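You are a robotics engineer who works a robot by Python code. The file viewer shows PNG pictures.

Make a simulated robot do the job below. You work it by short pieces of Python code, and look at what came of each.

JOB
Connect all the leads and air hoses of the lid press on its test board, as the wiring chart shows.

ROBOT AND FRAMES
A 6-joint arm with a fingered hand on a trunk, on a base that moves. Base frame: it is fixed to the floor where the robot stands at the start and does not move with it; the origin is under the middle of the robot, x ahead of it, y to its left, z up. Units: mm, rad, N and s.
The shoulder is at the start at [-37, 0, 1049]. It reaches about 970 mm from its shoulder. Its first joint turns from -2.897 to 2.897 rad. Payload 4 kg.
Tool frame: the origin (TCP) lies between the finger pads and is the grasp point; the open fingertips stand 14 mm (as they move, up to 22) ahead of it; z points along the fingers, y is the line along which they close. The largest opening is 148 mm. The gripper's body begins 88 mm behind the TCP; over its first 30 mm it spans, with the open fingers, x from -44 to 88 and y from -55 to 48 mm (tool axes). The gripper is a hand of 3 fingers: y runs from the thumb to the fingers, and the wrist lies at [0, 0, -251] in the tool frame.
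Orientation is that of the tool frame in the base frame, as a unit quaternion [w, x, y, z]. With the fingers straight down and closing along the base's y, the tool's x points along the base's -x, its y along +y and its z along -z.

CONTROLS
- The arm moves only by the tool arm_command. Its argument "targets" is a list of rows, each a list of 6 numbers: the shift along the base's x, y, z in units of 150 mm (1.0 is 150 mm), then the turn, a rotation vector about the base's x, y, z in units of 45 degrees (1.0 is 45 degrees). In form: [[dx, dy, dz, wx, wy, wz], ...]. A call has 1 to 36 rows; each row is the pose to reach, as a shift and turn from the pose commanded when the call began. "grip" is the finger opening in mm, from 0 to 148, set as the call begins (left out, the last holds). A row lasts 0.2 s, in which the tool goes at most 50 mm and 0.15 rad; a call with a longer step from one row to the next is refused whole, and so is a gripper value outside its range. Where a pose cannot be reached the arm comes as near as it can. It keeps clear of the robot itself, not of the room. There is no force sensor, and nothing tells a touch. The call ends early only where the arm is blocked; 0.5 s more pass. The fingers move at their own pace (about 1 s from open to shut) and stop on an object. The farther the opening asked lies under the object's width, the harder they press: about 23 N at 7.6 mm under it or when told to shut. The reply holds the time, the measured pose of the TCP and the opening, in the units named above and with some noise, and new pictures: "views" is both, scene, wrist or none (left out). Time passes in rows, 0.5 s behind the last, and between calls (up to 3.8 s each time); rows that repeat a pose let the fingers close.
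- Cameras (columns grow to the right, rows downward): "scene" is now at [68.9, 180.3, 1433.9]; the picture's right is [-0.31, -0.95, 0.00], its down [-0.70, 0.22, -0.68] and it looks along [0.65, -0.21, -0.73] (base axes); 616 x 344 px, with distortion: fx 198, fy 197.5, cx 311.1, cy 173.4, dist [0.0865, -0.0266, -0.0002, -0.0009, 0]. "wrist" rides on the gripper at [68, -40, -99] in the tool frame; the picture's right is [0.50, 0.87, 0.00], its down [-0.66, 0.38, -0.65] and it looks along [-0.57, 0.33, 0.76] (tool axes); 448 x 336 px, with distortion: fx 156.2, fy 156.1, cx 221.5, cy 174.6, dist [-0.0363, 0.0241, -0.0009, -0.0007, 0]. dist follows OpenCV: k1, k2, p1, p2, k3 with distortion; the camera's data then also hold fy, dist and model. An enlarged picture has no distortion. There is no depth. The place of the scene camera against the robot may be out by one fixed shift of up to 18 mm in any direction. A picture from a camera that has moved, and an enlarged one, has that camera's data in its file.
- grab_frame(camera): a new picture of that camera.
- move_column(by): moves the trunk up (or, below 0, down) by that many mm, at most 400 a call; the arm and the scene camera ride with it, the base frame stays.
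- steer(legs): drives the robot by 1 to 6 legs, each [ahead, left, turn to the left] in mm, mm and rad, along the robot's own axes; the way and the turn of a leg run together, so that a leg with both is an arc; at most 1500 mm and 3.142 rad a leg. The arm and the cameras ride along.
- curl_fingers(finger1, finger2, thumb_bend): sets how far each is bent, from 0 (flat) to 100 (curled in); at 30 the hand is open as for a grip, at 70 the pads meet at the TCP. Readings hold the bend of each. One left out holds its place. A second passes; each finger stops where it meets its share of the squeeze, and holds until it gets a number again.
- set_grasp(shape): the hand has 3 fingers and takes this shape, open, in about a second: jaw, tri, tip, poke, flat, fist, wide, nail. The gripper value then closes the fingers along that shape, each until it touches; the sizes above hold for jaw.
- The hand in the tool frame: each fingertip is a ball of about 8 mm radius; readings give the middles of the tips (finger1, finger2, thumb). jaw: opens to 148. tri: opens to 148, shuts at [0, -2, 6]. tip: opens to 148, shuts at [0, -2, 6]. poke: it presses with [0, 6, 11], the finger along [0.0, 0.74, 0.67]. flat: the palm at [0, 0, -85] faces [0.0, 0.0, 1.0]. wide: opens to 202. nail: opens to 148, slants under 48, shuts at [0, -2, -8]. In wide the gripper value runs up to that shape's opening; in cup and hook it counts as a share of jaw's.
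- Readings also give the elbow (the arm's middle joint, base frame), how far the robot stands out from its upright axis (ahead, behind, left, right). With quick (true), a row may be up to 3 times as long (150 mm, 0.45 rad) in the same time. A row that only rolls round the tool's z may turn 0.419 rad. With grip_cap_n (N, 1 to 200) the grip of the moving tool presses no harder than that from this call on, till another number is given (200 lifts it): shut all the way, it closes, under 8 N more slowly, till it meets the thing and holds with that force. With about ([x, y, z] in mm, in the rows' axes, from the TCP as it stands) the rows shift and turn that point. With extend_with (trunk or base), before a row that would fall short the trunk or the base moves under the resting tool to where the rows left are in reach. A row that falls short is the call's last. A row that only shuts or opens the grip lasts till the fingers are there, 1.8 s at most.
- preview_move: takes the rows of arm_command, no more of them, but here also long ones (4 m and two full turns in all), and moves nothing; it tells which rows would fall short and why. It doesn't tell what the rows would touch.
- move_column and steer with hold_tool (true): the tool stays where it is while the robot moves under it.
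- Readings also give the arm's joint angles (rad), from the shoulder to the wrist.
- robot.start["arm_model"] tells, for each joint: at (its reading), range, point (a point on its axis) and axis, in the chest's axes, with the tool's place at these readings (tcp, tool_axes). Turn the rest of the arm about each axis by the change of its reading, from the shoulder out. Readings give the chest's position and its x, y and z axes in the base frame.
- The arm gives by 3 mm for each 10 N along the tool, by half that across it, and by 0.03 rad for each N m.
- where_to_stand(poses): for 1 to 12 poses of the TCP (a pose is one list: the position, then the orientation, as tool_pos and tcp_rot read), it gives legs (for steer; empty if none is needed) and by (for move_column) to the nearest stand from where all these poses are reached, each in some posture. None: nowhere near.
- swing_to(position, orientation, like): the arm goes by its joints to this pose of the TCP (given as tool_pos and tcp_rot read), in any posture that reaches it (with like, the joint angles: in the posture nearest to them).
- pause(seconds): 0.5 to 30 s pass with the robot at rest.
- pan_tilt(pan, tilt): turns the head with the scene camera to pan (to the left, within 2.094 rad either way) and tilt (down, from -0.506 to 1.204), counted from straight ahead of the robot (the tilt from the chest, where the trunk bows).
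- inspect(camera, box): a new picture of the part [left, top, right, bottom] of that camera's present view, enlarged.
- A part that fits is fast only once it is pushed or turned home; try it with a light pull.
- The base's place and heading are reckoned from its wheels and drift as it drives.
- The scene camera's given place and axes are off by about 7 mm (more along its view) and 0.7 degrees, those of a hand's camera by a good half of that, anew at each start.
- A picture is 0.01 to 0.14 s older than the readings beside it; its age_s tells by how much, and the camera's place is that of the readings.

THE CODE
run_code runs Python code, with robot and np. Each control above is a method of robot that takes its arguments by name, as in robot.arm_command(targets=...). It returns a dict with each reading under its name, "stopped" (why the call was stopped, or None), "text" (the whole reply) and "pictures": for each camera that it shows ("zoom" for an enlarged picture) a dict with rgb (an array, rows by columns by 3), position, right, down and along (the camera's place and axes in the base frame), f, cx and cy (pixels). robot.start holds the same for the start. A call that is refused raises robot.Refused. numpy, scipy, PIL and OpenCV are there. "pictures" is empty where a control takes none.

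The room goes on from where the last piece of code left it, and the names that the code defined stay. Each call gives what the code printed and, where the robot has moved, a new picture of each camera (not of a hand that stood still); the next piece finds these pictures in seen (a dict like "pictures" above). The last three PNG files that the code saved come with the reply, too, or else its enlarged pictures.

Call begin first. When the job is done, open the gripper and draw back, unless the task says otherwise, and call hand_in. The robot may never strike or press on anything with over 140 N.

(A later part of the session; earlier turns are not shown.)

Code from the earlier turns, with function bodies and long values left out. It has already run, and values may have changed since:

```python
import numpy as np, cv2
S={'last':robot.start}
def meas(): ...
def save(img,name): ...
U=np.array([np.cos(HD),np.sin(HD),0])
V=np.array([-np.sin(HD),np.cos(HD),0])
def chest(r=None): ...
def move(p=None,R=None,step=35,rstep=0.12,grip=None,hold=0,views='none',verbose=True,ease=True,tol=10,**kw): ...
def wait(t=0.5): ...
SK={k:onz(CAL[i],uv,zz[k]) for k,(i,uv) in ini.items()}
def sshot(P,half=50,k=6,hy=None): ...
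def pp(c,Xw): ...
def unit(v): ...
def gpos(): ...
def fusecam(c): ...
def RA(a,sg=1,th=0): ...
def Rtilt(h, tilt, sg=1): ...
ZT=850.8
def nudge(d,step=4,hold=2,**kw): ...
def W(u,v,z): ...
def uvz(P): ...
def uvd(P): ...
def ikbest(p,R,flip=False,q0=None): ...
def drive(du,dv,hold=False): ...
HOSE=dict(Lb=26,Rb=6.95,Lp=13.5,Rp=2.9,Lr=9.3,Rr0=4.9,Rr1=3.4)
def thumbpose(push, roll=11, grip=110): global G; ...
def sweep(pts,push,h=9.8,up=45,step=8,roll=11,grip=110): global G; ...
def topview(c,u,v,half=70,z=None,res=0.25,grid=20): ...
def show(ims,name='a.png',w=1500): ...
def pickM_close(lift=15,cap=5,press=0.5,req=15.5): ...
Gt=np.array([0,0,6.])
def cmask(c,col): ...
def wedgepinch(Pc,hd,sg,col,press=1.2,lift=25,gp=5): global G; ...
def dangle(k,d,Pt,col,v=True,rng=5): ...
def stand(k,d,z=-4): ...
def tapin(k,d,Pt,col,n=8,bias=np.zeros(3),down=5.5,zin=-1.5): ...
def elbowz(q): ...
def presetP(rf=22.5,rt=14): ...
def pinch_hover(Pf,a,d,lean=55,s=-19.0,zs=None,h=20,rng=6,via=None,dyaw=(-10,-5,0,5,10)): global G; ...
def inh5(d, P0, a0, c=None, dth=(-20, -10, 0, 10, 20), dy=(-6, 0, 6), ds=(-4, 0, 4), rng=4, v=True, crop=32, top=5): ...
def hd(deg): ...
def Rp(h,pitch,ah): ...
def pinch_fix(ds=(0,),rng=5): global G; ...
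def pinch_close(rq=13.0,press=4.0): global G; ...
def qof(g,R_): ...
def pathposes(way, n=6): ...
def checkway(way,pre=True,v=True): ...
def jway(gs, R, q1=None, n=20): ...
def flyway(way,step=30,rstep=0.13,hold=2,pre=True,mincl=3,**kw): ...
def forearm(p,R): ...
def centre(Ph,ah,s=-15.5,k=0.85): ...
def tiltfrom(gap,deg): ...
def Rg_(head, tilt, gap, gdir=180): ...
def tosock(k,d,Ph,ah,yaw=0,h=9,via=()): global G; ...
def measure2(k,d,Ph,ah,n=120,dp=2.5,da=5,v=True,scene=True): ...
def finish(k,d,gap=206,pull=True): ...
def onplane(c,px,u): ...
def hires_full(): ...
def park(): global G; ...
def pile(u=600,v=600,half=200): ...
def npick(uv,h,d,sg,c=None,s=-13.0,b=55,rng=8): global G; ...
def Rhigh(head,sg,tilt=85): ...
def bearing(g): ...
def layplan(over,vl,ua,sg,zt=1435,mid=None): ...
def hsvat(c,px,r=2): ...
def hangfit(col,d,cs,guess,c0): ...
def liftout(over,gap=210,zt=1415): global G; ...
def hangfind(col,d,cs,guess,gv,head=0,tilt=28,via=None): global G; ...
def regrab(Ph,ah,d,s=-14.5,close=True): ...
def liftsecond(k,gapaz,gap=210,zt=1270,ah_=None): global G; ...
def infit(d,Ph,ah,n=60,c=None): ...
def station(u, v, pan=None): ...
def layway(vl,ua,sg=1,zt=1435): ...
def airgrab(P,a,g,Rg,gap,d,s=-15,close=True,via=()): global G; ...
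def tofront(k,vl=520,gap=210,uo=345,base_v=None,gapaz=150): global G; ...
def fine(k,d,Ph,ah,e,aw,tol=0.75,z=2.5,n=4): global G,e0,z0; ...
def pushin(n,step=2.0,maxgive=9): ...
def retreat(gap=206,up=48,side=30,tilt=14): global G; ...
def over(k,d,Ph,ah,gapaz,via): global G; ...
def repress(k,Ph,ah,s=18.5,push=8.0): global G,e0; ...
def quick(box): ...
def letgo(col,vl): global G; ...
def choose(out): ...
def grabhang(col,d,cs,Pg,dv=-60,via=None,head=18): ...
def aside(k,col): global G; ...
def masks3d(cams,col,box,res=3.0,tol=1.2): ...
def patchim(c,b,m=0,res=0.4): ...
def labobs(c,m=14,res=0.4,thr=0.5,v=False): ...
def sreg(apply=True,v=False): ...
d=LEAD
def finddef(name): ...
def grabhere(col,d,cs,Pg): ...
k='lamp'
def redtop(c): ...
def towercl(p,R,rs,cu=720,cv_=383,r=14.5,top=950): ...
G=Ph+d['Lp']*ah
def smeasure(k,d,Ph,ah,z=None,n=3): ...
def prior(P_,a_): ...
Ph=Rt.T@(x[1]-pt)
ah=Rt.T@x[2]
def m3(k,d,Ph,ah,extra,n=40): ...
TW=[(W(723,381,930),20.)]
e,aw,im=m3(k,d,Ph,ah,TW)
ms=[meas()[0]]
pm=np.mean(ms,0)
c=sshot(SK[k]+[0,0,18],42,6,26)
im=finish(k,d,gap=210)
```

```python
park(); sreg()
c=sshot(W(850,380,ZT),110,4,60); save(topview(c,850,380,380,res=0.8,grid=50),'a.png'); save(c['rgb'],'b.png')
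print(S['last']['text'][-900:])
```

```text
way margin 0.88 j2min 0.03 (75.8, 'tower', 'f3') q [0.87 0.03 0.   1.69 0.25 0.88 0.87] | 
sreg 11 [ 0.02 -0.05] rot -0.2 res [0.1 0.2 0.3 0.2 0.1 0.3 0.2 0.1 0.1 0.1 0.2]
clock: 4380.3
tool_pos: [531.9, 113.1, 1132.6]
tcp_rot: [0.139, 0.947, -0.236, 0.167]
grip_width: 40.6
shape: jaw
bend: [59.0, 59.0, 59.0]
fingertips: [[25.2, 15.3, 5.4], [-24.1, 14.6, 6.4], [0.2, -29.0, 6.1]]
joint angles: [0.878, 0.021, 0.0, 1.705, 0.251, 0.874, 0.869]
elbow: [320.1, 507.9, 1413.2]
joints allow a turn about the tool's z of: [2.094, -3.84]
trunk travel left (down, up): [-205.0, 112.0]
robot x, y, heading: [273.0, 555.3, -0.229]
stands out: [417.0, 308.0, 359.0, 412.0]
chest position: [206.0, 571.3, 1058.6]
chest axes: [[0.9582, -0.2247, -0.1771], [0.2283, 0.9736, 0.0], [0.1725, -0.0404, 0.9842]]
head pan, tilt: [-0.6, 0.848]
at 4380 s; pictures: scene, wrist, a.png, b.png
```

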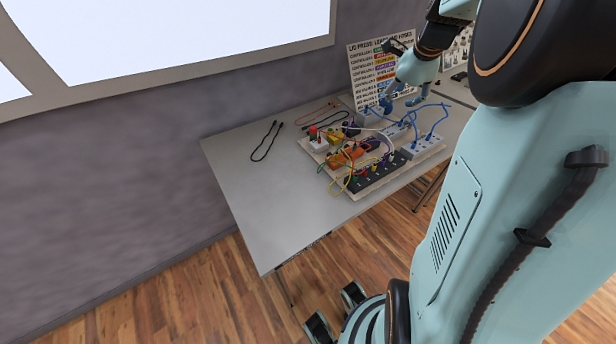

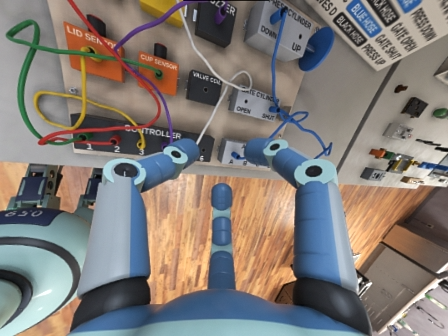

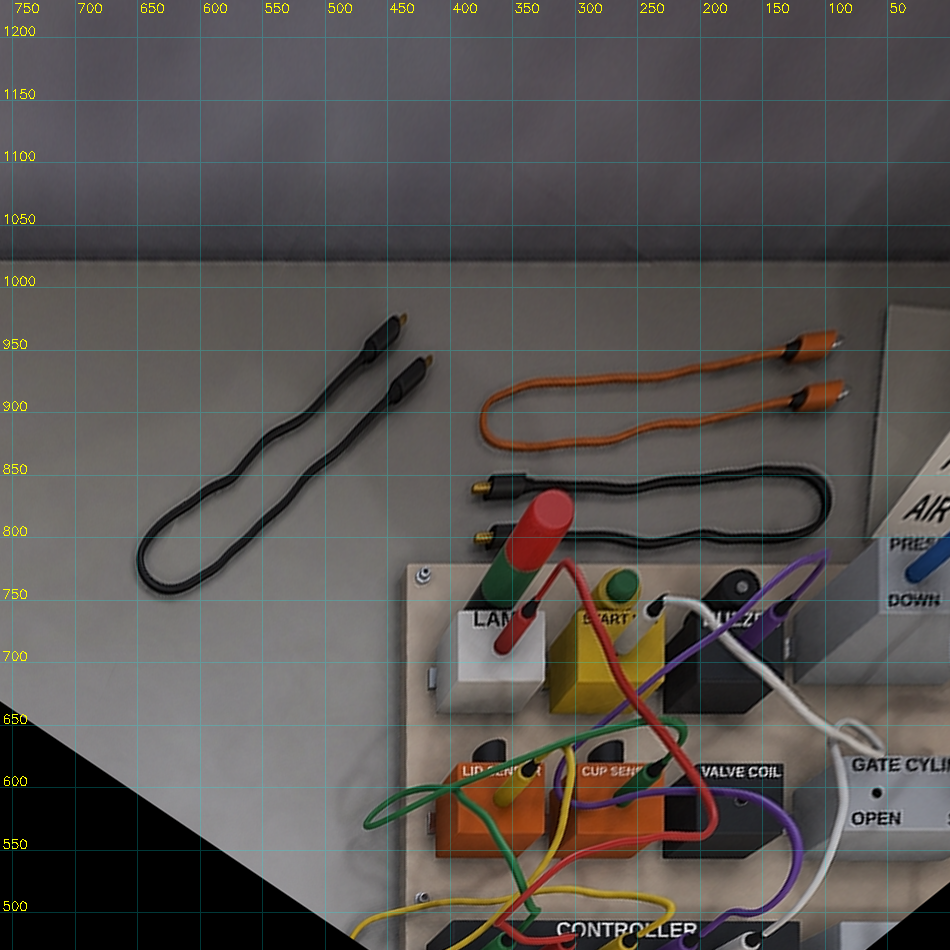

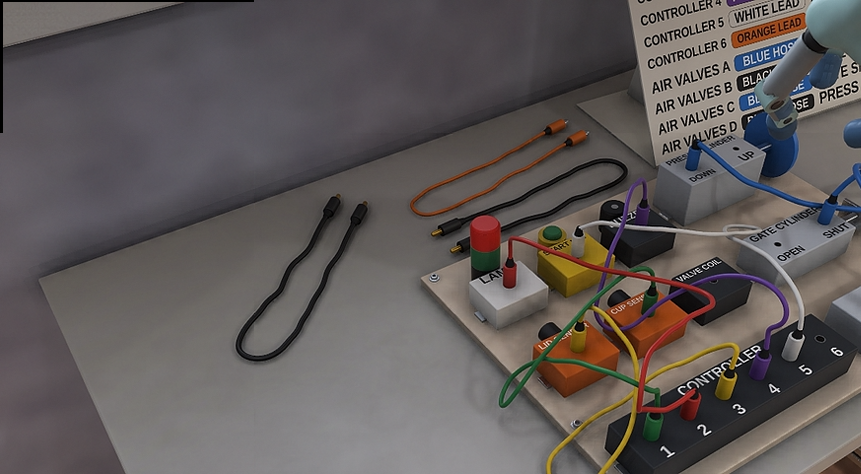

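```python
for push in [hd(180),hd(135),hd(90),hd(-135),hd(0)]:
    R_,g_=thumbpose(push,11,110)
    for p in [(783,620),(600,650),(470,645)]:
        q_,e_,m_=ikbest(W(p[0],p[1],ZT+9.8)-R_@g_,R_); print(uvd(push).round(1),p,q_.round(2),round(e_,4),round(m_,2))
```

```text
[-1.  0.  0.] (783, 620) [-0.01  0.9   0.    0.82  0.    1.44 -3.12] 0.0 -0.12
[-1.  0.  0.] (600, 650) [-0.08  0.4   0.    1.79  0.    0.97 -3.06] 0.0 -0.06
[-1.  0.  0.] (470, 645) [-0.09  0.15  0.    2.24  0.    0.76 -3.04] 0.0 -0.04
[-0.7  0.7  0. ] (783, 620) [-0.02  0.92  0.    0.78  0.14  1.4  -2.36] 0.0 0.5
[-0.7  0.7  0. ] (600, 650) [-0.09  0.41  0.    1.77  0.17  0.91 -2.36] 0.0 0.64
[-0.7  0.7  0. ] (470, 645) [-0.12  0.16  0.    2.22  0.2   0.71 -2.39] 0.0 0.34
[0. 1. 0.] (783, 620) [-0.03  0.97  0.    0.67  0.19  1.32 -1.58] 0.0 0.39
[0. 1. 0.] (600, 650) [-0.1   0.43  0.    1.73  0.24  0.8  -1.63] 0.0 0.84
[0. 1. 0.] (470, 645) [-0.12  0.18  0.    2.19  0.31  0.59 -1.7 ] 0.0 0.37
[-0.7 -0.7  0. ] (783, 620) [ 0.01  0.91  0.    0.79 -0.14  1.4   2.39] 0.0 0.51
[-0.7 -0.7  0. ] (600, 650) [-0.06  0.41  0.    1.78 -0.17  0.93  2.53] 0.0 0.47
[-0.7 -0.7  0. ] (470, 645) [-0.07  0.16  0.    2.23 -0.2   0.73  2.6 ] 0.0 0.33
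[1. 0. 0.] (783, 620) [-0.    1.06  0.    0.49 -0.    1.22  0.02] 0.0 0.21
[1. 0. 0.] (600, 650) [-0.07  0.46  0.    1.68 -0.05  0.63  0.11] 0.0 0.88
[1. 0. 0.] (470, 645) [-0.08  0.2   0.    2.16 -0.08  0.42  0.16] 0.0 0.41
at 4391 s; pictures: scene, wrist
```

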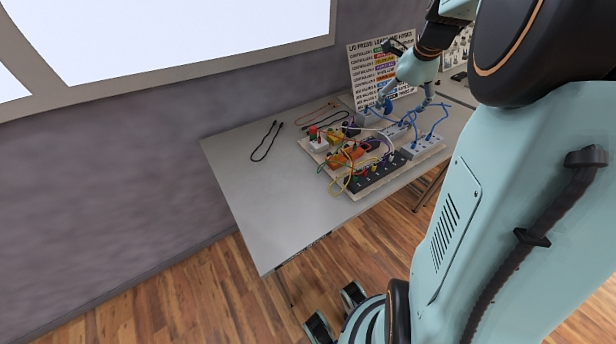

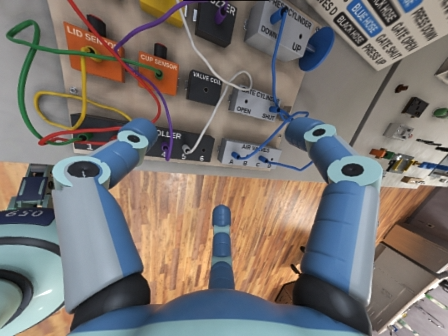

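```python
sweep([(786,618),(745,652),(680,672),(600,672),(450,655)],hd(155),step=12)
park(); c=pile(620,620,220)
```

```text
cl (7.0, 'legL', 'f3')Traceback (most recent call last):
  File "code538", line 1, in <module>
    sweep([(786,618),(745,652),(680,672),(600,672),(450,655)],hd(155),step=12)
    ~~~~~^^^^^^^^^^^^^^^^^^^^^^^^^^^^^^^^^^^^^^^^^^^^^^^^^^^^^^^^^^^^^^^^^^^^^
  File "code89", line 56, in goto
    dense,worst,cl=plango(gs,R); assert cl[0]>=mincl,('clearance',cl)
                   ~~~~~~^^^^^^
  File "code89", line 41, in plango
    assert e<2e-3 and m>0.03,('unreachable',q1,e,m)
           ^^^^^^^^^^^^^^^^^
AssertionError: ('unreachable', array([-0.01,  0.83,  0.  ,  0.21,  0.1 ,  1.99, -2.64]), np.float64(0.14329241945194954), np.float64(-0.0688807533244884))
at 4392 s; pictures: scene, wrist
```

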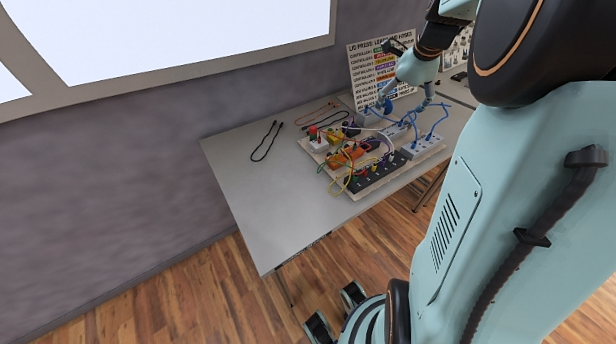

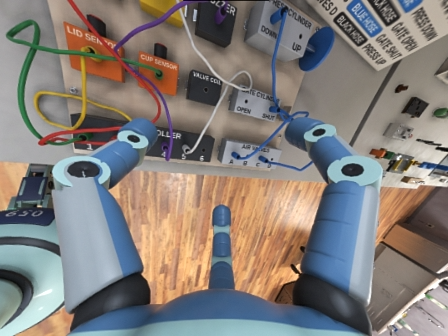

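```python
def presweep(push,u,v,z=950,via=()):
    global G
    R_,g_=thumbpose(push,11,110); G=np.zeros(3)
    flyway(jway(list(via)+[W(u,v,z)],R_),step=40,hold=0,verbose=False)
presweep(hd(155),600,630,945,via=[W(520,580,1110)])
sweep([(786,618),(745,652),(680,672),(600,672),(450,655)],hd(155),step=12)
park(); c=pile(620,620,220)
```

```text
way margin 0.26 j2min -0.10 (68.0, 'table', 'f3') q [ 0.01  0.43  0.    1.51  0.09  1.2  -2.74] | every row is in reach 
cl (7.0, 'legL', 'f3')
 down [-0.07  1.05 -0.16]
 end [ 1.28 -0.2   0.14]
way margin 0.33 j2min -0.32 (62.8, 'table', 'f3') q [0.87 0.03 0.   1.69 0.25 0.88 0.87] | 
!! stopped None err [ 1.57 29.97 -5.22] [-0.01  0.03  0.21]
clock: 4423.7
tool_pos: [547.3, 367.8, 1095.3]
tcp_rot: [0.071, 0.744, 0.662, 0.049]
grip_width: 109.7
shape: jaw
bend: [40.0, 41.0, 40.0]
fingertips: [[53.9, 31.6, 6.6], [-54.5, 31.2, 6.8], [0.5, -63.3, 6.5]]
joint angles: [0.449, -0.283, 0.0, 2.054, 0.171, 1.059, -0.623]
elbow: [244.1, 591.2, 1427.9]
out of reach, approached as far as the arm can: row 22 (row 22: the arm would meet the robot's body; short by 12.0 mm and 0.087 rad)
joints allow a turn about the tool's z of: [0.0, -2.269]
trunk travel left (down, up): [-205.0, 112.0]
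robot x, y, heading: [273.0, 555.3, -0.229]
stands out: [365.0, 308.0, 359.0, 260.0]
chest position: [206.0, 571.3, 1058.6]
chest axes: [[0.9582, -0.2247, -0.1771], [0.2283, 0.9736, 0.0], [0.1725, -0.0404, 0.9842]]
head pan, tilt: [-0.6, 0.848]
Traceback (most recent call last):
  File "code539", line 7, in <module>
    park(); c=pile(620,620,220)
    ~~~~^^
  File "code433", line 4, in park
    flyway(jway([np.r_[gpos()[:2],max(gpos()[2],1060)],g],Rg_(-40,25,206)),step=40,hold=2,pre=False,verbose=False)
    ~~~~~~^^^^^^^^^^^^^^^^^^^^^^^^^^^^^^^^^^^^^^^^^^^^^^^^^^^^^^^^^^^^^^^^^^^^^^^^^^^^^^^^^^^^^^^^^^^^^^^^^^^^^^^^
  File "code397", line 3, in flyway
    return send(retime([(S['p'],S['R'])]+ps,step,rstep),hold=hold,**kw)
  File "code89", line 22, in send
    print('!! stopped',r['stopped'],'err',err,rerr); print(r['text']); S['p'],S['R']=pm,Rm; raise Stop()
                                                                                            ^^^^^^^^^^^^
Stop
at 4424 s; pictures: scene, wrist
```

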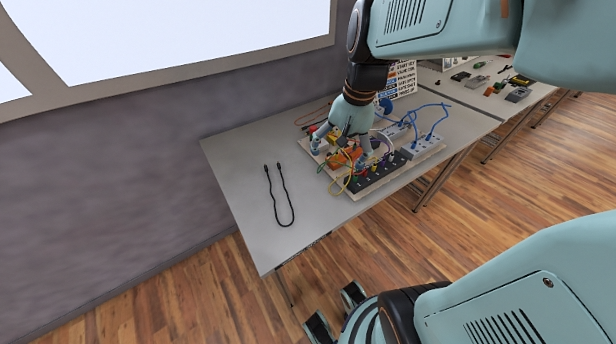

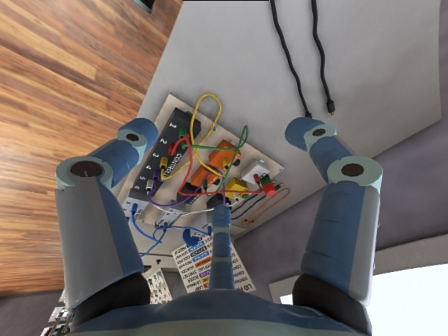

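```python
def park():
    global G
    G=Gt.copy(); sh=uvz(chest()[0]); g=W(sh[0]+430,sh[1]-370,1130); g0=np.r_[gpos()[:2],max(gpos()[2],1060)]; c0=(chest()[0]+30*chest()[1][:,0])*[1,1,0]; pts=[g0]
    for t in (0.25,0.5,0.75):
        x=g0*(1-t)+g*t; r_=np.linalg.norm((x-c0)[:2]); 
        if r_<500 and x[2]>1000: x[:2]=c0[:2]+(x-c0)[:2]*min(500/r_,1+t*2)
        pts.append(x)
    flyway(jway(pts+[g],Rg_(-40,25,206)),step=40,hold=2,pre=False,verbose=False)
park(); sreg(); c=pile(620,620,220)
```

```text
way margin 0.51 j2min -0.29 (141.8, 'Pc1', 'f3') q [0.87 0.03 0.   1.69 0.25 0.88 0.87] | 
!! stopped None err [ 13.47 256.62 -40.24] [-0.2   0.44  1.88]
clock: 4424.0
tool_pos: [547.2, 368.0, 1095.2]
tcp_rot: [0.07, 0.743, 0.664, 0.048]
grip_width: 109.7
shape: jaw
bend: [40.0, 41.0, 40.0]
fingertips: [[53.9, 31.6, 6.6], [-54.5, 31.2, 6.8], [0.5, -63.3, 6.5]]
joint angles: [0.447, -0.284, 0.0, 2.054, 0.169, 1.059, -0.623]
elbow: [244.1, 591.2, 1427.9]
out of reach, approached as far as the arm can: row 1 (row 1: the arm would meet the robot's body; short by 7.0 mm and 0.035 rad)
joints allow a turn about the tool's z of: [0.0, -2.269]
trunk travel left (down, up): [-205.0, 112.0]
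robot x, y, heading: [273.0, 555.3, -0.229]
stands out: [365.0, 308.0, 359.0, 260.0]
chest position: [205.9, 571.3, 1058.6]
chest axes: [[0.9582, -0.2247, -0.1771], [0.2283, 0.9736, 0.0], [0.1725, -0.0404, 0.9842]]
head pan, tilt: [-0.6, 0.848]
Traceback (most recent call last):
  File "code540", line 9, in <module>
    park(); sreg(); c=pile(620,620,220)
    ~~~~^^
  File "code540", line 8, in park
    flyway(jway(pts+[g],Rg_(-40,25,206)),step=40,hold=2,pre=False,verbose=False)
    ~~~~~~^^^^^^^^^^^^^^^^^^^^^^^^^^^^^^^^^^^^^^^^^^^^^^^^^^^^^^^^^^^^^^^^^^^^^^
  File "code397", line 3, in flyway
    return send(retime([(S['p'],S['R'])]+ps,step,rstep),hold=hold,**kw)
  File "code89", line 22, in send
    print('!! stopped',r['stopped'],'err',err,rerr); print(r['text']); S['p'],S['R']=pm,Rm; raise Stop()
                                                                                            ^^^^^^^^^^^^
Stop
at 4424 s; pictures: scene, wrist
```

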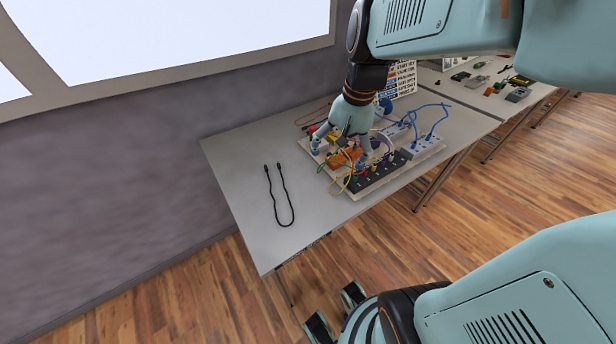

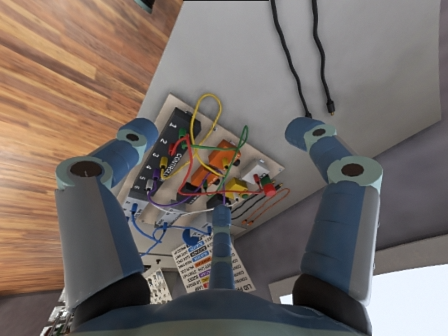

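```python
o=unit((S['p']-chest()[0])*[1,1,0]); move(S['p']+o*110+[0,0,20],step=25,hold=0,verbose=False); move(grip=37,hold=1,verbose=False)
park(); sreg(); c=pile(620,620,220)
```

```text
way margin 0.85 j2min -0.02 (175.2, 'Pc2', 'f3') q [0.87 0.03 0.   1.69 0.25 0.88 0.87] | 
sreg 11 [-0.    0.07] rot -0.0 res [0.1 0.2 0.3 0.2 0.1 0.3 0.2 0.1 0.2 0.1 0.2]
at 4432 s; pictures: scene, wrist, a.png
```

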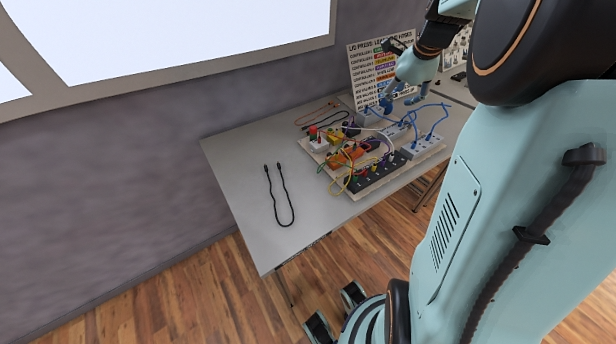

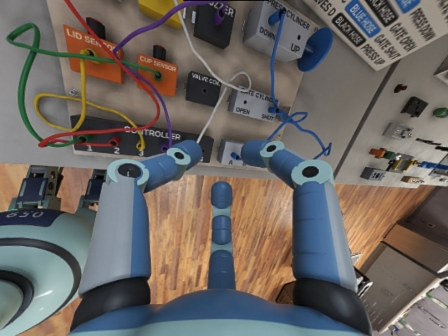

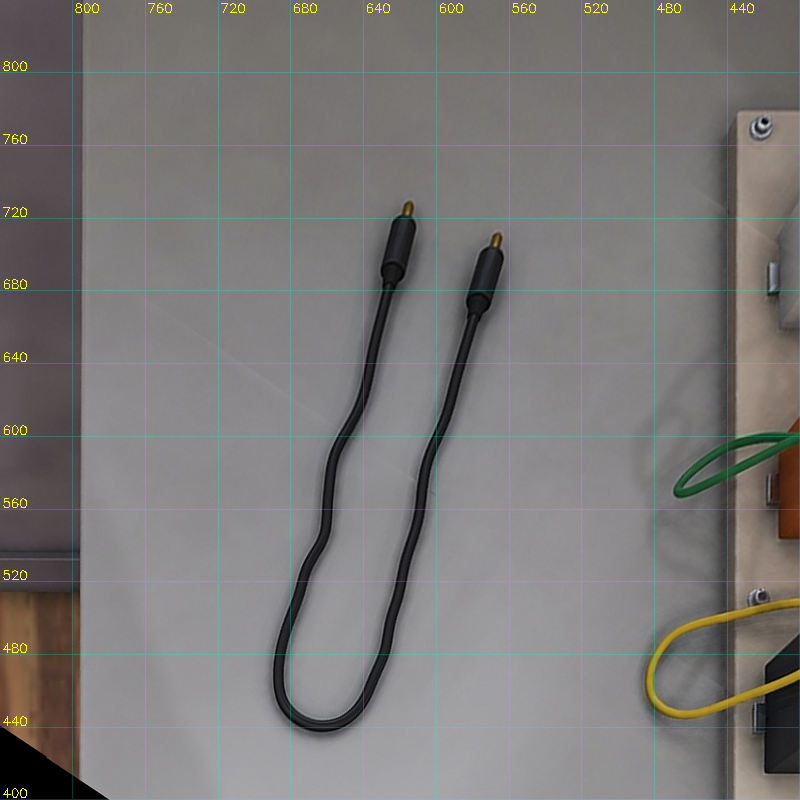

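```python
d=HOSE
station(30,752,-0.75)
c=pile(620,620,220)
im=npick((692,571),-14,d,1,c,s=-13.3); save(im,'b.png')
```

```text
sreg 9 [-1.63  2.74] rot -0.5 res [0.  0.2 0.3 0.1 0.3 0.1 0.1 0.  0. ]
chest [  29.04  747.82 1059.7 ]
plug [698.26 569.84 857.55] [ 0.96 -0.28 -0.  ] [(79, 63)] score 7.7
way margin 0.77 j2min 0.02 (60.0, 'table', 'f2') q [0.3  0.71 0.   1.05 0.06 1.21 1.56] | every row is in reach 
preset [[11.5, 6.4, -8.1], [-11.1, 6.0, -7.7], [0.1, -26.2, -1.7]]
plug [698.43 567.53 857.65] [ 0.96 -0.28  0.  ] [(81, 67)] score 7.1
hover corr [-1.13 -2.06  0.  ] zerr -2.5 clear [(20.8, 'apron', 'f1'), (83.4, 'board', 'f1')]
at 4449 s; pictures: scene, wrist, a.png, b.png
```

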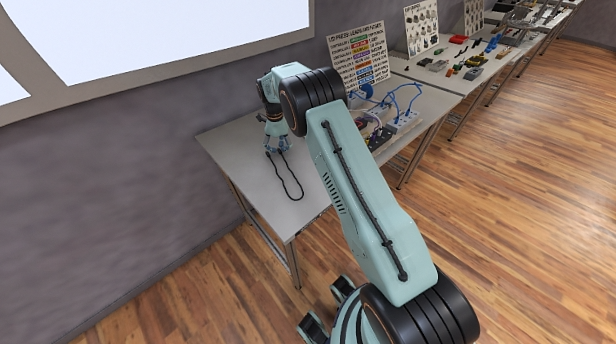

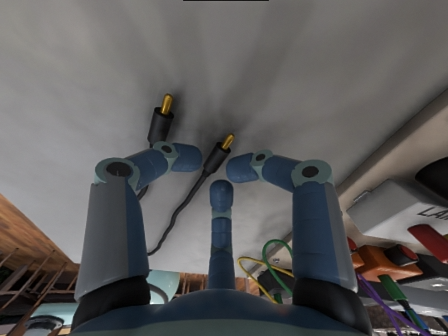

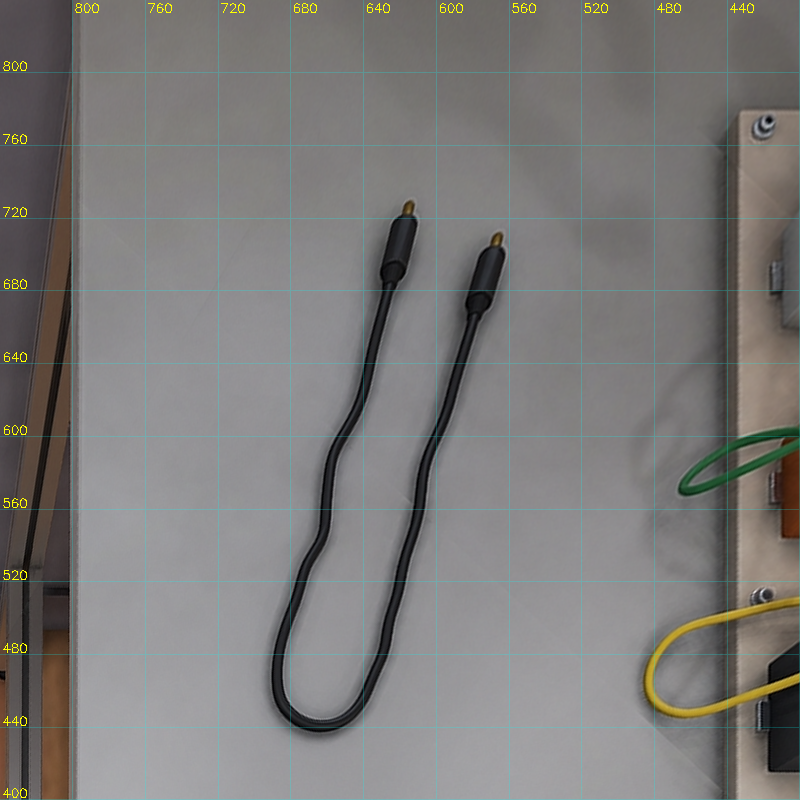

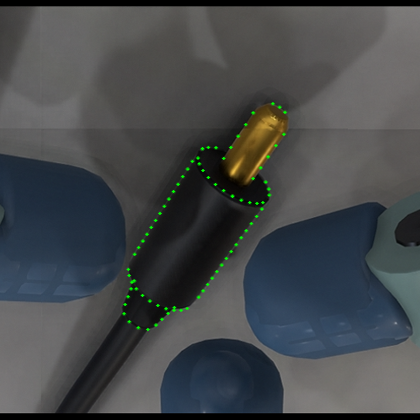

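```python
Ph,ah,im,c=pickM_close(); G=Ph-13*ah; save(im,'a.png')
```

```text
down [[11.5, 6.4, -8.1], [-11.1, 6.0, -7.7], [-0.2, -25.4, -4.5]] [ 1.59  1.48 -2.  ]
stage1 [[12.2, 8.0, -8.9], [-13.2, 8.7, -9.4], [0.3, -17.3, -8.2]] 17.5
shut [[11.2, 8.6, -9.3], [-11.8, 8.5, -9.4], [0.3, -17.3, -8.2]] [1.84 0.18 1.3 ] tip h [9.6 9.7 8.6]
up [[11.9, 7.2, -8.9], [-11.3, 7.4, -9.0], [0.3, -17.3, -8.2]]
P [13.4 -4.8 -7.2] a [ 1.   -0.03 -0.06] th -3 s [ -1.8 -25.  -12.6] perp [-1.8 -3.3 -1.8] D [12.  11.8 13.1] in [11.7 -1.8  2.6] [(43, 38)] sc 6.5
at 4455 s; pictures: scene, wrist, a.png
```

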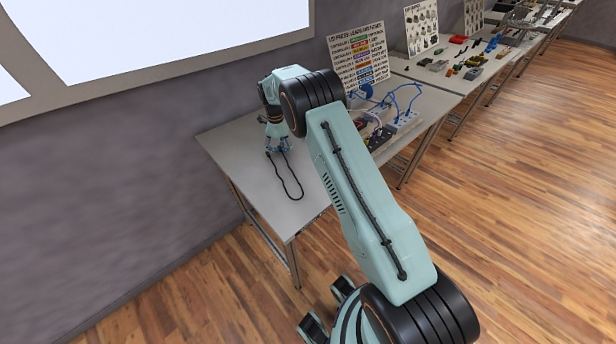

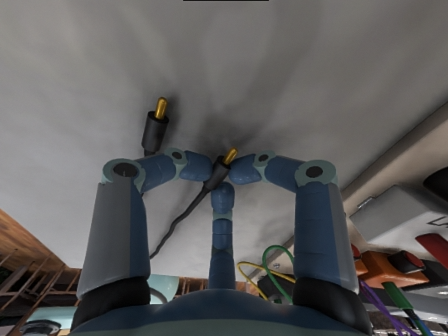

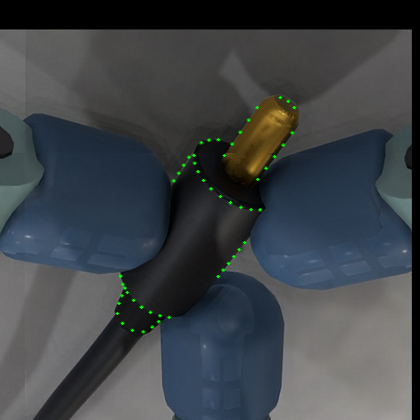

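```python
way=[(W(660,580,960),Rtilt(hd(-10),-25,1)),(W(600,600,1100),Rtilt(hd(0),-55,1)),(W(550,610,1270),Rtilt(hd(15),-75,1)),(W(525,610,1440),Rtilt(hd(25),-85,1))]
r=flyway(way,hold=1)
drive(-72,0)
P_,a_,im=infit(d,Ph,ah,n=30); save(im,'a.png')
c2=sshot(W(450,610,1100),95,3,120); save(c2['rgb'],'b.png')
```

```text
way margin 0.43 j2min -0.24 (56.0, 'table', 'f2') q [ 0.97 -0.21  0.    1.69  1.63  1.39  0.01] | every row is in reach 
at [ 525.  610. 1440.] err [-0.75 -0.49 -1.79] grip 16.7 q [ 0.97 -0.21  0.    1.68  1.62  1.39  0.01]
None ['robot x, y, heading: [210.2, 717.7, -0.229]']
chest [ -42.54  746.56 1058.1 ] tool [ 461.08  606.21 1438.1 ]
in hand [11.1 -3.6 -2.1] [1.   0.   0.06] th 3 s [  1.  -22.7 -11.1] [(42, 41)] [6.1, 6.1, 6.0, 6.0] [[12.5, 6.5, -9.3], [-11.3, 7.4, -9.0], [0.4, -16.6, -9.4]]
at 4470 s; pictures: scene, wrist, a.png, b.png
```

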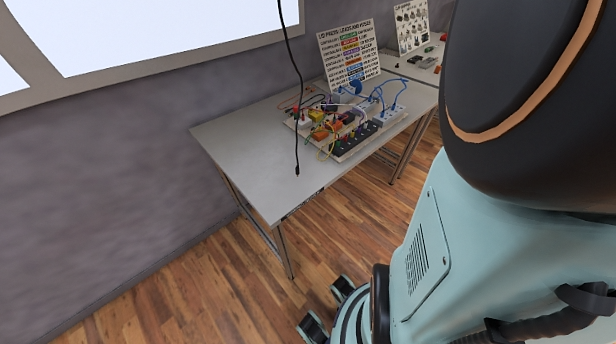

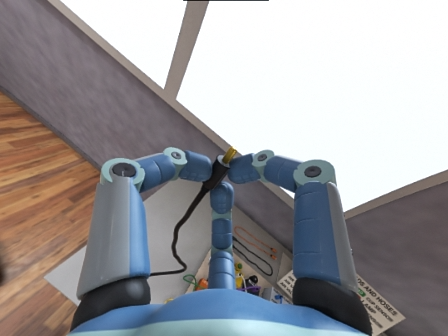

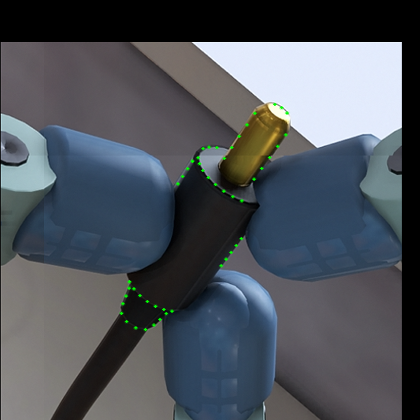

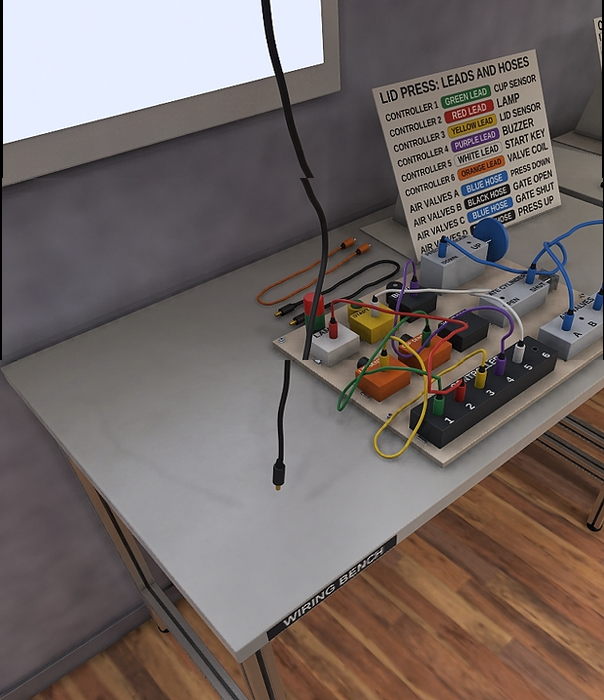

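```python
vl=532; G=P_-13*a_
way=layway(vl,658); way[-1]=(W(658,vl,ZT+9.5),RA(U,1))
r=flyway(way,step=34,mincl=1); nudge(-7*U); print(S['last']['fingertips'])
cs,Pg,ims=letgo('black',vl); save(ims[0],'a.png'); save(ims[1],'b.png')
```

```text
way margin 0.11 j2min -0.19 (6.9, 'table', 'f1') q [0.34 1.03 0.   0.61 0.06 1.33 1.24] | every row is in reach 
at [658.  532.  860.3] err [-0.53  1.68 -3.55] grip 16.3 q [0.34 1.03 0.   0.61 0.06 1.33 1.24]
[[12.5, 6.5, -9.3], [-12.7, 6.7, -9.4], [-0.2, -17.2, -7.6]]
way margin 0.64 j2min 0.63 (84.9, 'table', 'f1') q [0.39 0.63 0.   1.04 0.07 1.31 1.18] | 
way margin 0.66 j2min 0.03 (128.8, 'table', 'f2') q [0.88 0.03 0.   1.69 0.25 0.89 0.87] | 
(array([287.33, 301.76]), np.float64(5.885135723164091)) [355.   558.58 693.62]
at 4497 s; pictures: scene, wrist, a.png, b.png
```

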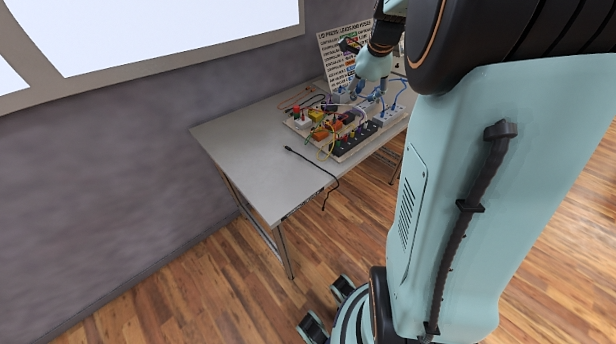

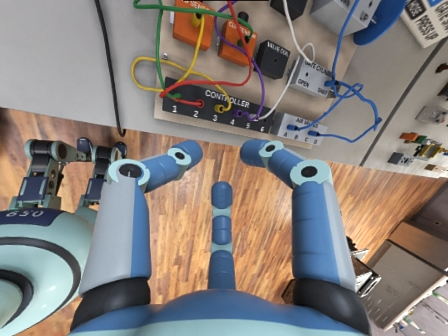

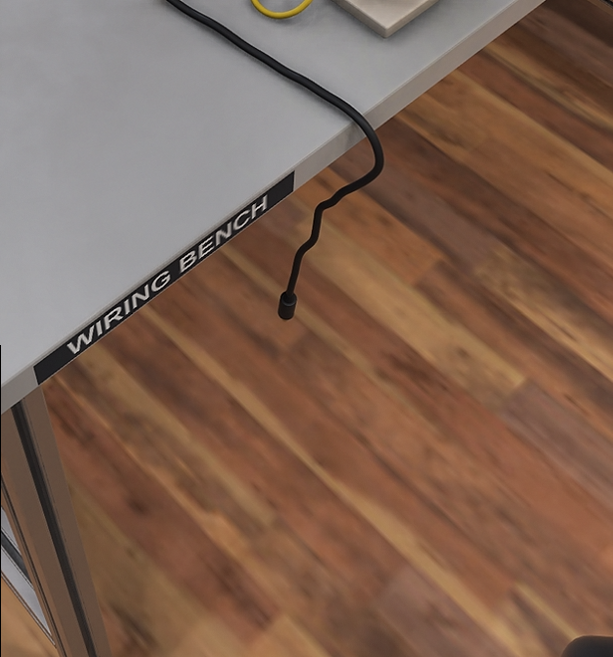

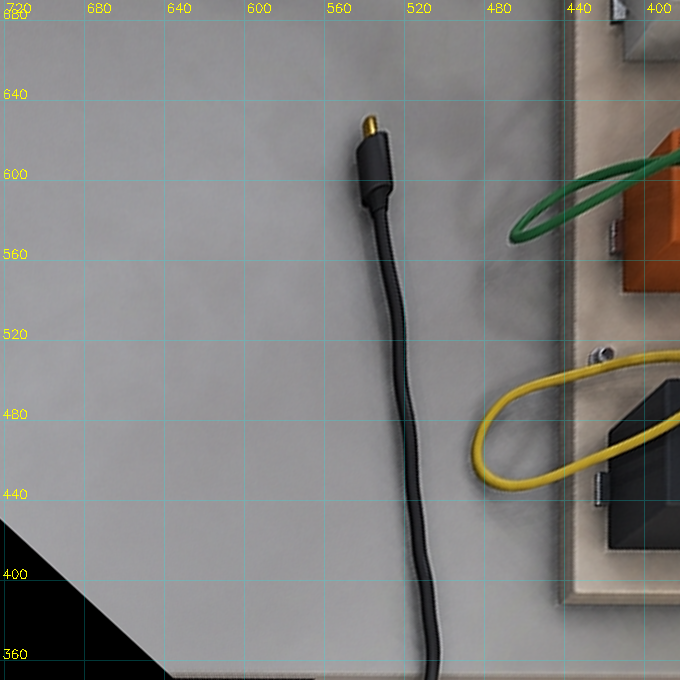

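```python
def alongray(cs,Pg,z):
    r_=unit(Pg-cs['position']); return Pg+r_*((z-Pg[2])/r_[2])
Pg2=alongray(cs,Pg,615); print(uvz(Pg2))
u_,v_,z_=uvz(Pg2)
P,a,HP,im,c0=hangfind('black',d,cs,Pg2,W(295,v_-60,z_+75),head=18,via=[W(290,430,1000),W(272,450,820)]); show([im,c0['rgb']])
```

```text
[387.25 523.19 615.  ]
way margin 0.31 j2min 0.02 (38.2, 'table', 'f3') q [0.99 0.8  0.   2.19 1.71 0.62 1.29] | every row is in reach 
rough [285.99 590.51 746.95] [43.61, 43.61] [30.3, 5.8]
blobs [12.4, 4.7] [293.37 594.36 752.4 ] [34.86, 34.86]
air [296.16 594.2  737.52] [-0.03 -0.1  -0.99] pitch 84 [2.6, 2.6] [(17, 13), (16, 9)]
[308. 601. 782.] -1.4 | [316. 603. 793.] 6.4 | [315. 600. 807.] 3.8 | [316. 597. 821.] -4.8 | [315. 596. 835.] -5.2 | [311. 595. 848.] -5.2 | [308. 590. 861.] -5.1 | [307. 591. 875.] -4.9 | [306. 588. 889.] -4.9 | [300. 584. 900.] -4.8 | [293. 577. 911.] -4.1 | [287. 572. 922.] -4.1 | [285. 571. 936.] -4.3 | [287. 574. 949.] -4.1 | [286. 580. 962.] -4.0 | [291. 585. 974.] -3.6 |
at 4502 s; pictures: scene, wrist, a.png
```

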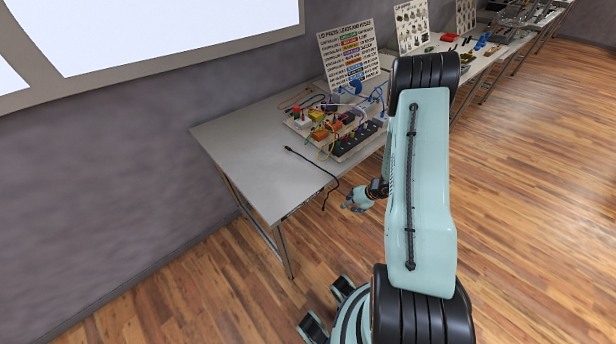

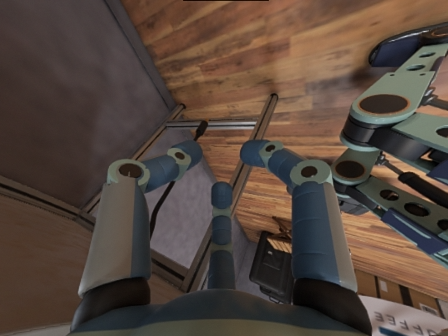

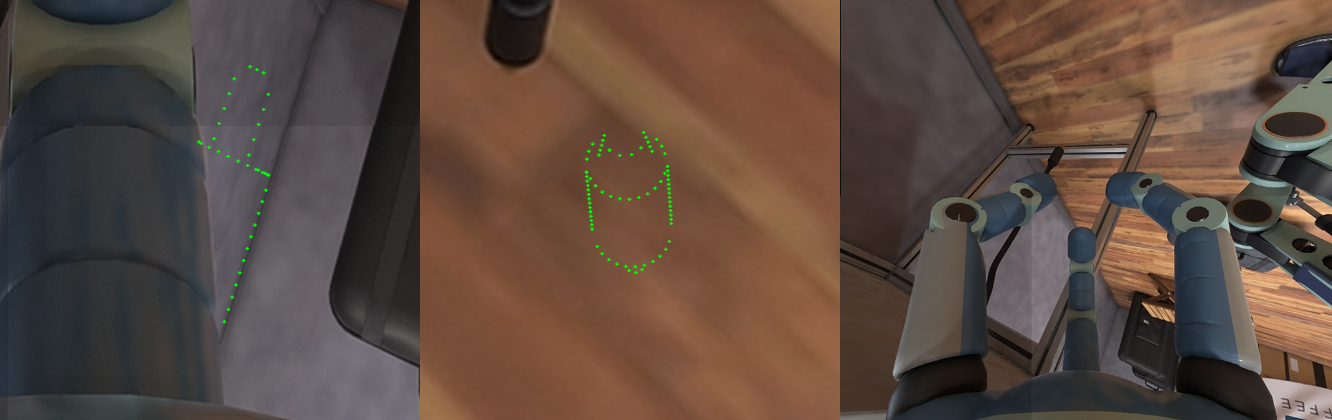

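```python
print(pp(c0,Pg2),c0['rgb'].shape)
```

```text
    for t in (0,6,10,14,18,22,26,30,33,36,40):
        for az in (np.arange(0,360,20) if t else [0]):
            z=np.cos(np.radians(t))*a+np.sin(np.radians(t))*(np.cos(np.radians(az))*b1+np.sin(np.radians(az))*b2); y=unit(U-z*(z@U)); R0_=np.array([np.cross(y,z),y,z]).T
            for yaw in range(-180,180,15):
                R_=axrot(z,np.radians(yaw))@R0_; p=g-R_@Gt; Q=(HD_-p)@R_
                h_=(np.linalg.norm(Q[:,None]-C[None],axis=2)-Rr[None]).min()-3
                if h_<hcl: continue
                cl=clearance(p,R_,(r,r,r),n=1)[0]
                if cl[0]<tcl or forearm(p,R_)[1]<tcl: continue
                j=np.argmin(np.abs(Q[:,2]+90)); gap=np.degrees(np.arctan2(Q[j,1],Q[j,0]))
                res.append((t,az,yaw,round(float(h_),1),cl,round(float(gap)),R_))
        if len(res)>=12: break
    out=[]
        if e<2e-3 and m>0.12: out.append(x); 0
        if len(out)>=n: break
    return g,out

[[327.82 285.58]] (639, 750, 3)
at 4502 s; pictures: none, as the robot has not moved
```

```python
def blob(c,Pg,col,occ=()):
    m=cmask(c,col)
    for o,r_ in occ:
        z=(o-c['position'])@c['along']
        if z>10: q=pp(c,o)[0]; cv2.circle(m,(int(q[0]),int(q[1])),int(r_*0.9*c['f']/z),0,-1)
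    m[0]=m[-1]=0; m[:,0]=m[:,-1]=0
    D=cv2.distanceTransform(m,cv2.DIST_L2,5); sc=c['f']/np.linalg.norm(Pg-c['position']); q=pp(c,Pg)[0]; yy,xx=np.mgrid[:m.shape[0],:m.shape[1]]
    dist=np.hypot(xx-q[0],yy-q[1])/sc
    w=D/sc-dist*0.02
    if col=='black': w[dist>BLOBR]=-99
    j=np.unravel_index(w.argmax(),w.shape); sel=(D>0.8*D[j])&(np.hypot(xx-j[1],yy-j[0])<16*sc)
    return np.array([xx[sel].mean(),yy[sel].mean()]),D[j]/sc
BLOBR=55
c0=fusecam(hires_full()); P,a,HP,im=hangfit('black',d,cs,Pg2,c0); save(im,'a.png')
o=c0['rgb'].copy()
for q in pp(c0,np.array(HP)): cv2.circle(o,(int(q[0]),int(q[1])),3,(0,255,0),-1)
o2=cs['rgb'].copy()
for q in pp(cs,np.array(HP)): cv2.circle(o2,(int(q[0]),int(q[1])),2,(0,255,0),-1)
show([o,o2],'b.png')
```

```text
rough [401.62 507.68 581.19] [0.5, 0.5] [4.8, 5.8]
blobs [5.4, 6.0] [400.73 508.81 584.08] [0.8, 0.8]
air [403.18 507.84 565.28] [ 0.1  -0.03 -0.99] pitch 84 [0.68, 0.68] [(39, 29), (71, 48)]
[392. 516. 610.] -2.8 | [384. 523. 619.] -2.8 | [378. 531. 629.] -2.8 | [372. 539. 639.] -2.8 | [367. 546. 650.] -2.8 | [362. 552. 662.] -2.8 | [356. 557. 673.] -2.4 | [353. 562. 686.] -2.8 | [349. 567. 698.] -2.8 | [343. 572. 710.] -1.3 | [337. 578. 721.] 2.7 | [336. 580. 735.] 5.2 | [329. 588. 743.] 5.4 | [324. 593. 756.] 6.1 | [320. 598. 768.] 6.4 | [313. 604. 779.] 3.8 |
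at 4502 s; pictures: a.png, b.png
```

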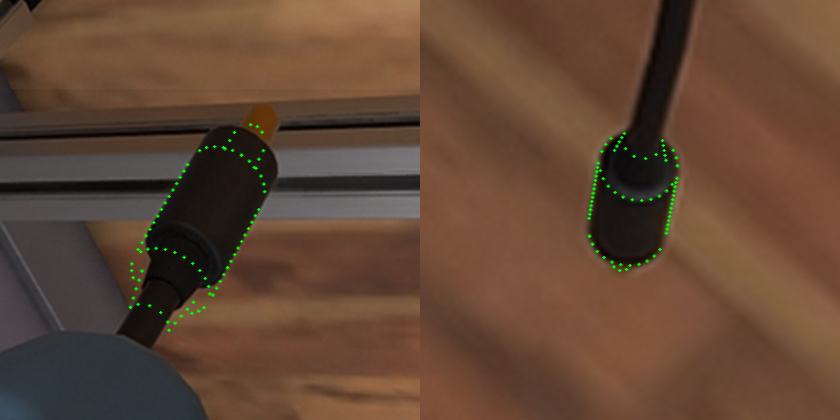

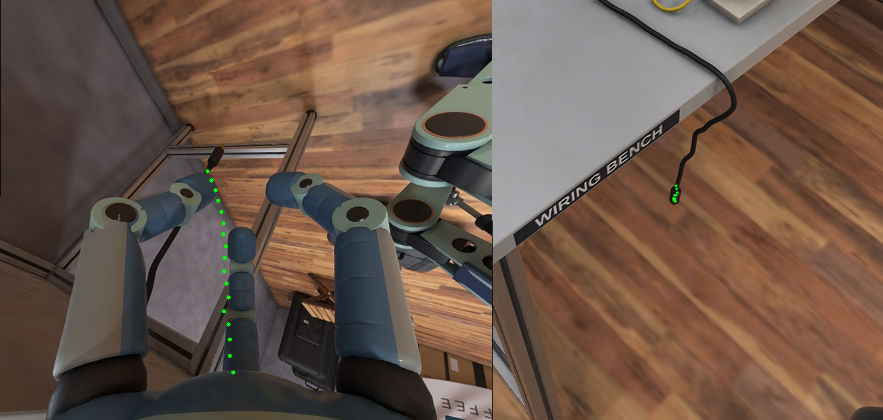

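```python
G=Gt.copy(); flyway(jway([W(345,455,640)],Rg_(25,30,206,0)),step=25,hold=3,verbose=False)
c0=fusecam(hires_full()); save(c0['rgb'],'a.png')
cs=sshot(W(380,510,690),40,6,50); save(cs['rgb'],'b.png')
```

```text
way margin 0.39 j2min 0.80 (46.2, 'apron', 'body') q [0.92 0.96 0.   1.96 1.62 0.65 1.35] | every row is in reach 
at 4504 s; pictures: scene, wrist, a.png, b.png
```

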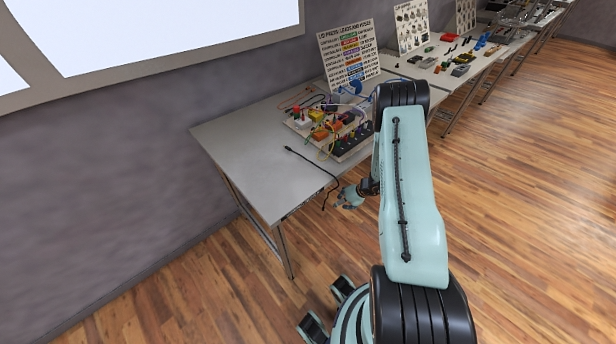

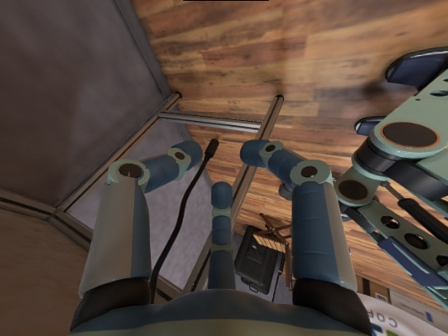

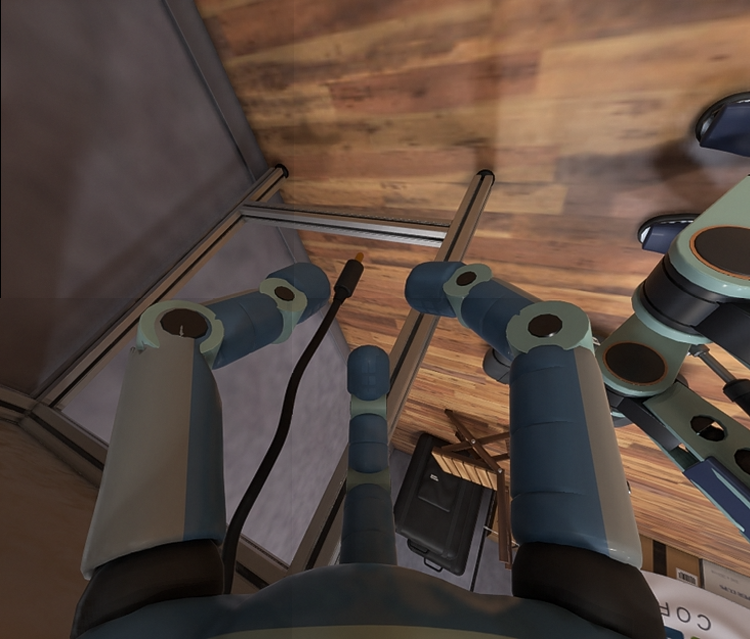

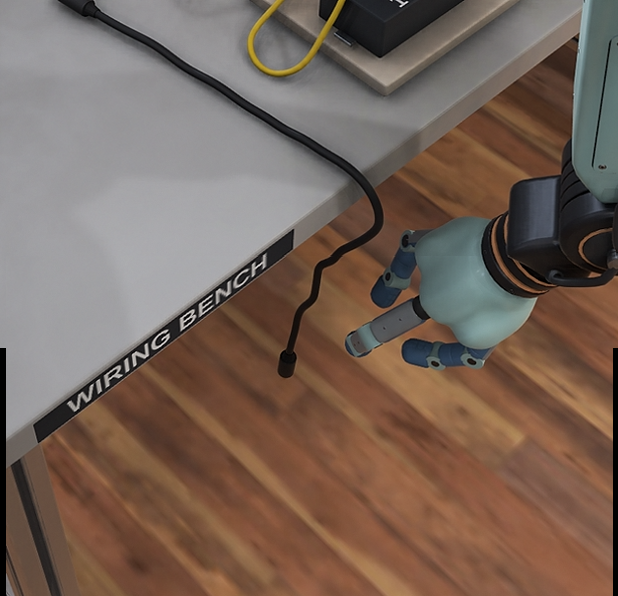

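```python
hsv=cv2.cvtColor(cv2.GaussianBlur(c0['rgb'],(0,0),1.0),cv2.COLOR_RGB2HSV)
for q in [(348,280),(320,340),(290,400),(265,470),(368,430),(300,290),(430,500)]: print(q,c0['rgb'][q[1],q[0]],hsv[q[1],q[0]])
hsv=cv2.cvtColor(cv2.GaussianBlur(cs['rgb'],(0,0),1.0),cv2.COLOR_RGB2HSV)
for q in [(286,365),(296,325),(318,275),(350,248),(378,215)]: print(q,cs['rgb'][q[1],q[0]],hsv[q[1],q[0]])
show([cmask(c0,'black')[...,None].repeat(3,2)*255,cmask(cs,'black')[...,None].repeat(3,2)*255],'b.png')
```

```text
(348, 280) [29 22 19] [11 94 30]
(320, 340) [17 10  7] [ 7 72 32]
(290, 400) [16 11  8] [ 11 128  16]
(265, 470) [13 10  9] [ 8 78 13]
(368, 430) [44 50 57] [106  58  57]
(300, 290) [33 40 44] [100  40  57]
(430, 500) [37 34 35] [ 0 13 40]
(286, 365) [23 19 16] [ 9 78 23]
(296, 325) [20 15 13] [ 10 109  21]
(318, 275) [22 17 15] [ 10 104  22]
(350, 248) [24 19 17] [  9 106  24]
(378, 215) [23 19 19] [ 8 44 23]
at 4504 s; pictures: b.png
```

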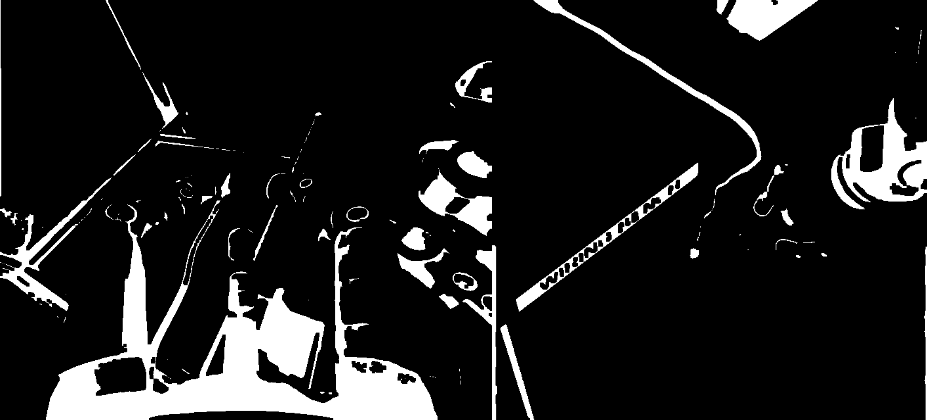

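```python
_cmask0=cmask
def cmask(c,col):
    if col!='black': return _cmask0(c,col)
    b=cv2.GaussianBlur(c['rgb'],(0,0),0.8).astype(int); m=(b.max(2)<BLKV)&(b[...,0]+2>=b[...,2])
    return cv2.morphologyEx(m.astype(np.uint8),cv2.MORPH_CLOSE,np.ones((3,3),np.uint8))
BLKV=42
def showtrace(c0,cs,HP,name='b.png'):
    o=c0['rgb'].copy(); o2=cs['rgb'].copy()
    for q in pp(c0,np.array(HP)): cv2.circle(o,(int(q[0]),int(q[1])),3,(0,255,0),-1)
    for q in pp(cs,np.array(HP)): cv2.circle(o2,(int(q[0]),int(q[1])),2,(0,255,0),-1)
    show([o,o2],name)
P,a,HP,im=hangfit('black',d,cs,W(402,508,578),c0); save(im,'a.png'); showtrace(c0,cs,HP)
```

```text
rough [402.71 506.6  575.24] [0.16, 0.16] [6.4, 6.7]
blobs [6.9, 6.7] [402.6  506.62 575.11] [0.32, 0.32]
air [403.79 506.68 560.74] [ 0.09 -0.03 -1.  ] pitch 85 [0.08, 0.08] [(66, 59), (73, 43)]
[399. 507. 610.] 5.0 | [398. 507. 624.] 4.9 | [397. 505. 638.] 4.7 | [396. 505. 652.] 4.9 | [392. 504. 666.] 4.8 | [386. 503. 678.] 5.3 | [382. 504. 692.] 5.2 | [382. 504. 706.] 5.1 | [381. 505. 720.] 5.2 | [378. 504. 733.] 5.7 | [371. 500. 745.] 5.8 | [371. 487. 751.] 3.7 | [367. 474. 748.] 5.8 | [368. 460. 747.] 5.8 | [375. 448. 746.] 6.0 | [385. 439. 742.] -3.0 |
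at 4504 s; pictures: a.png, b.png
```

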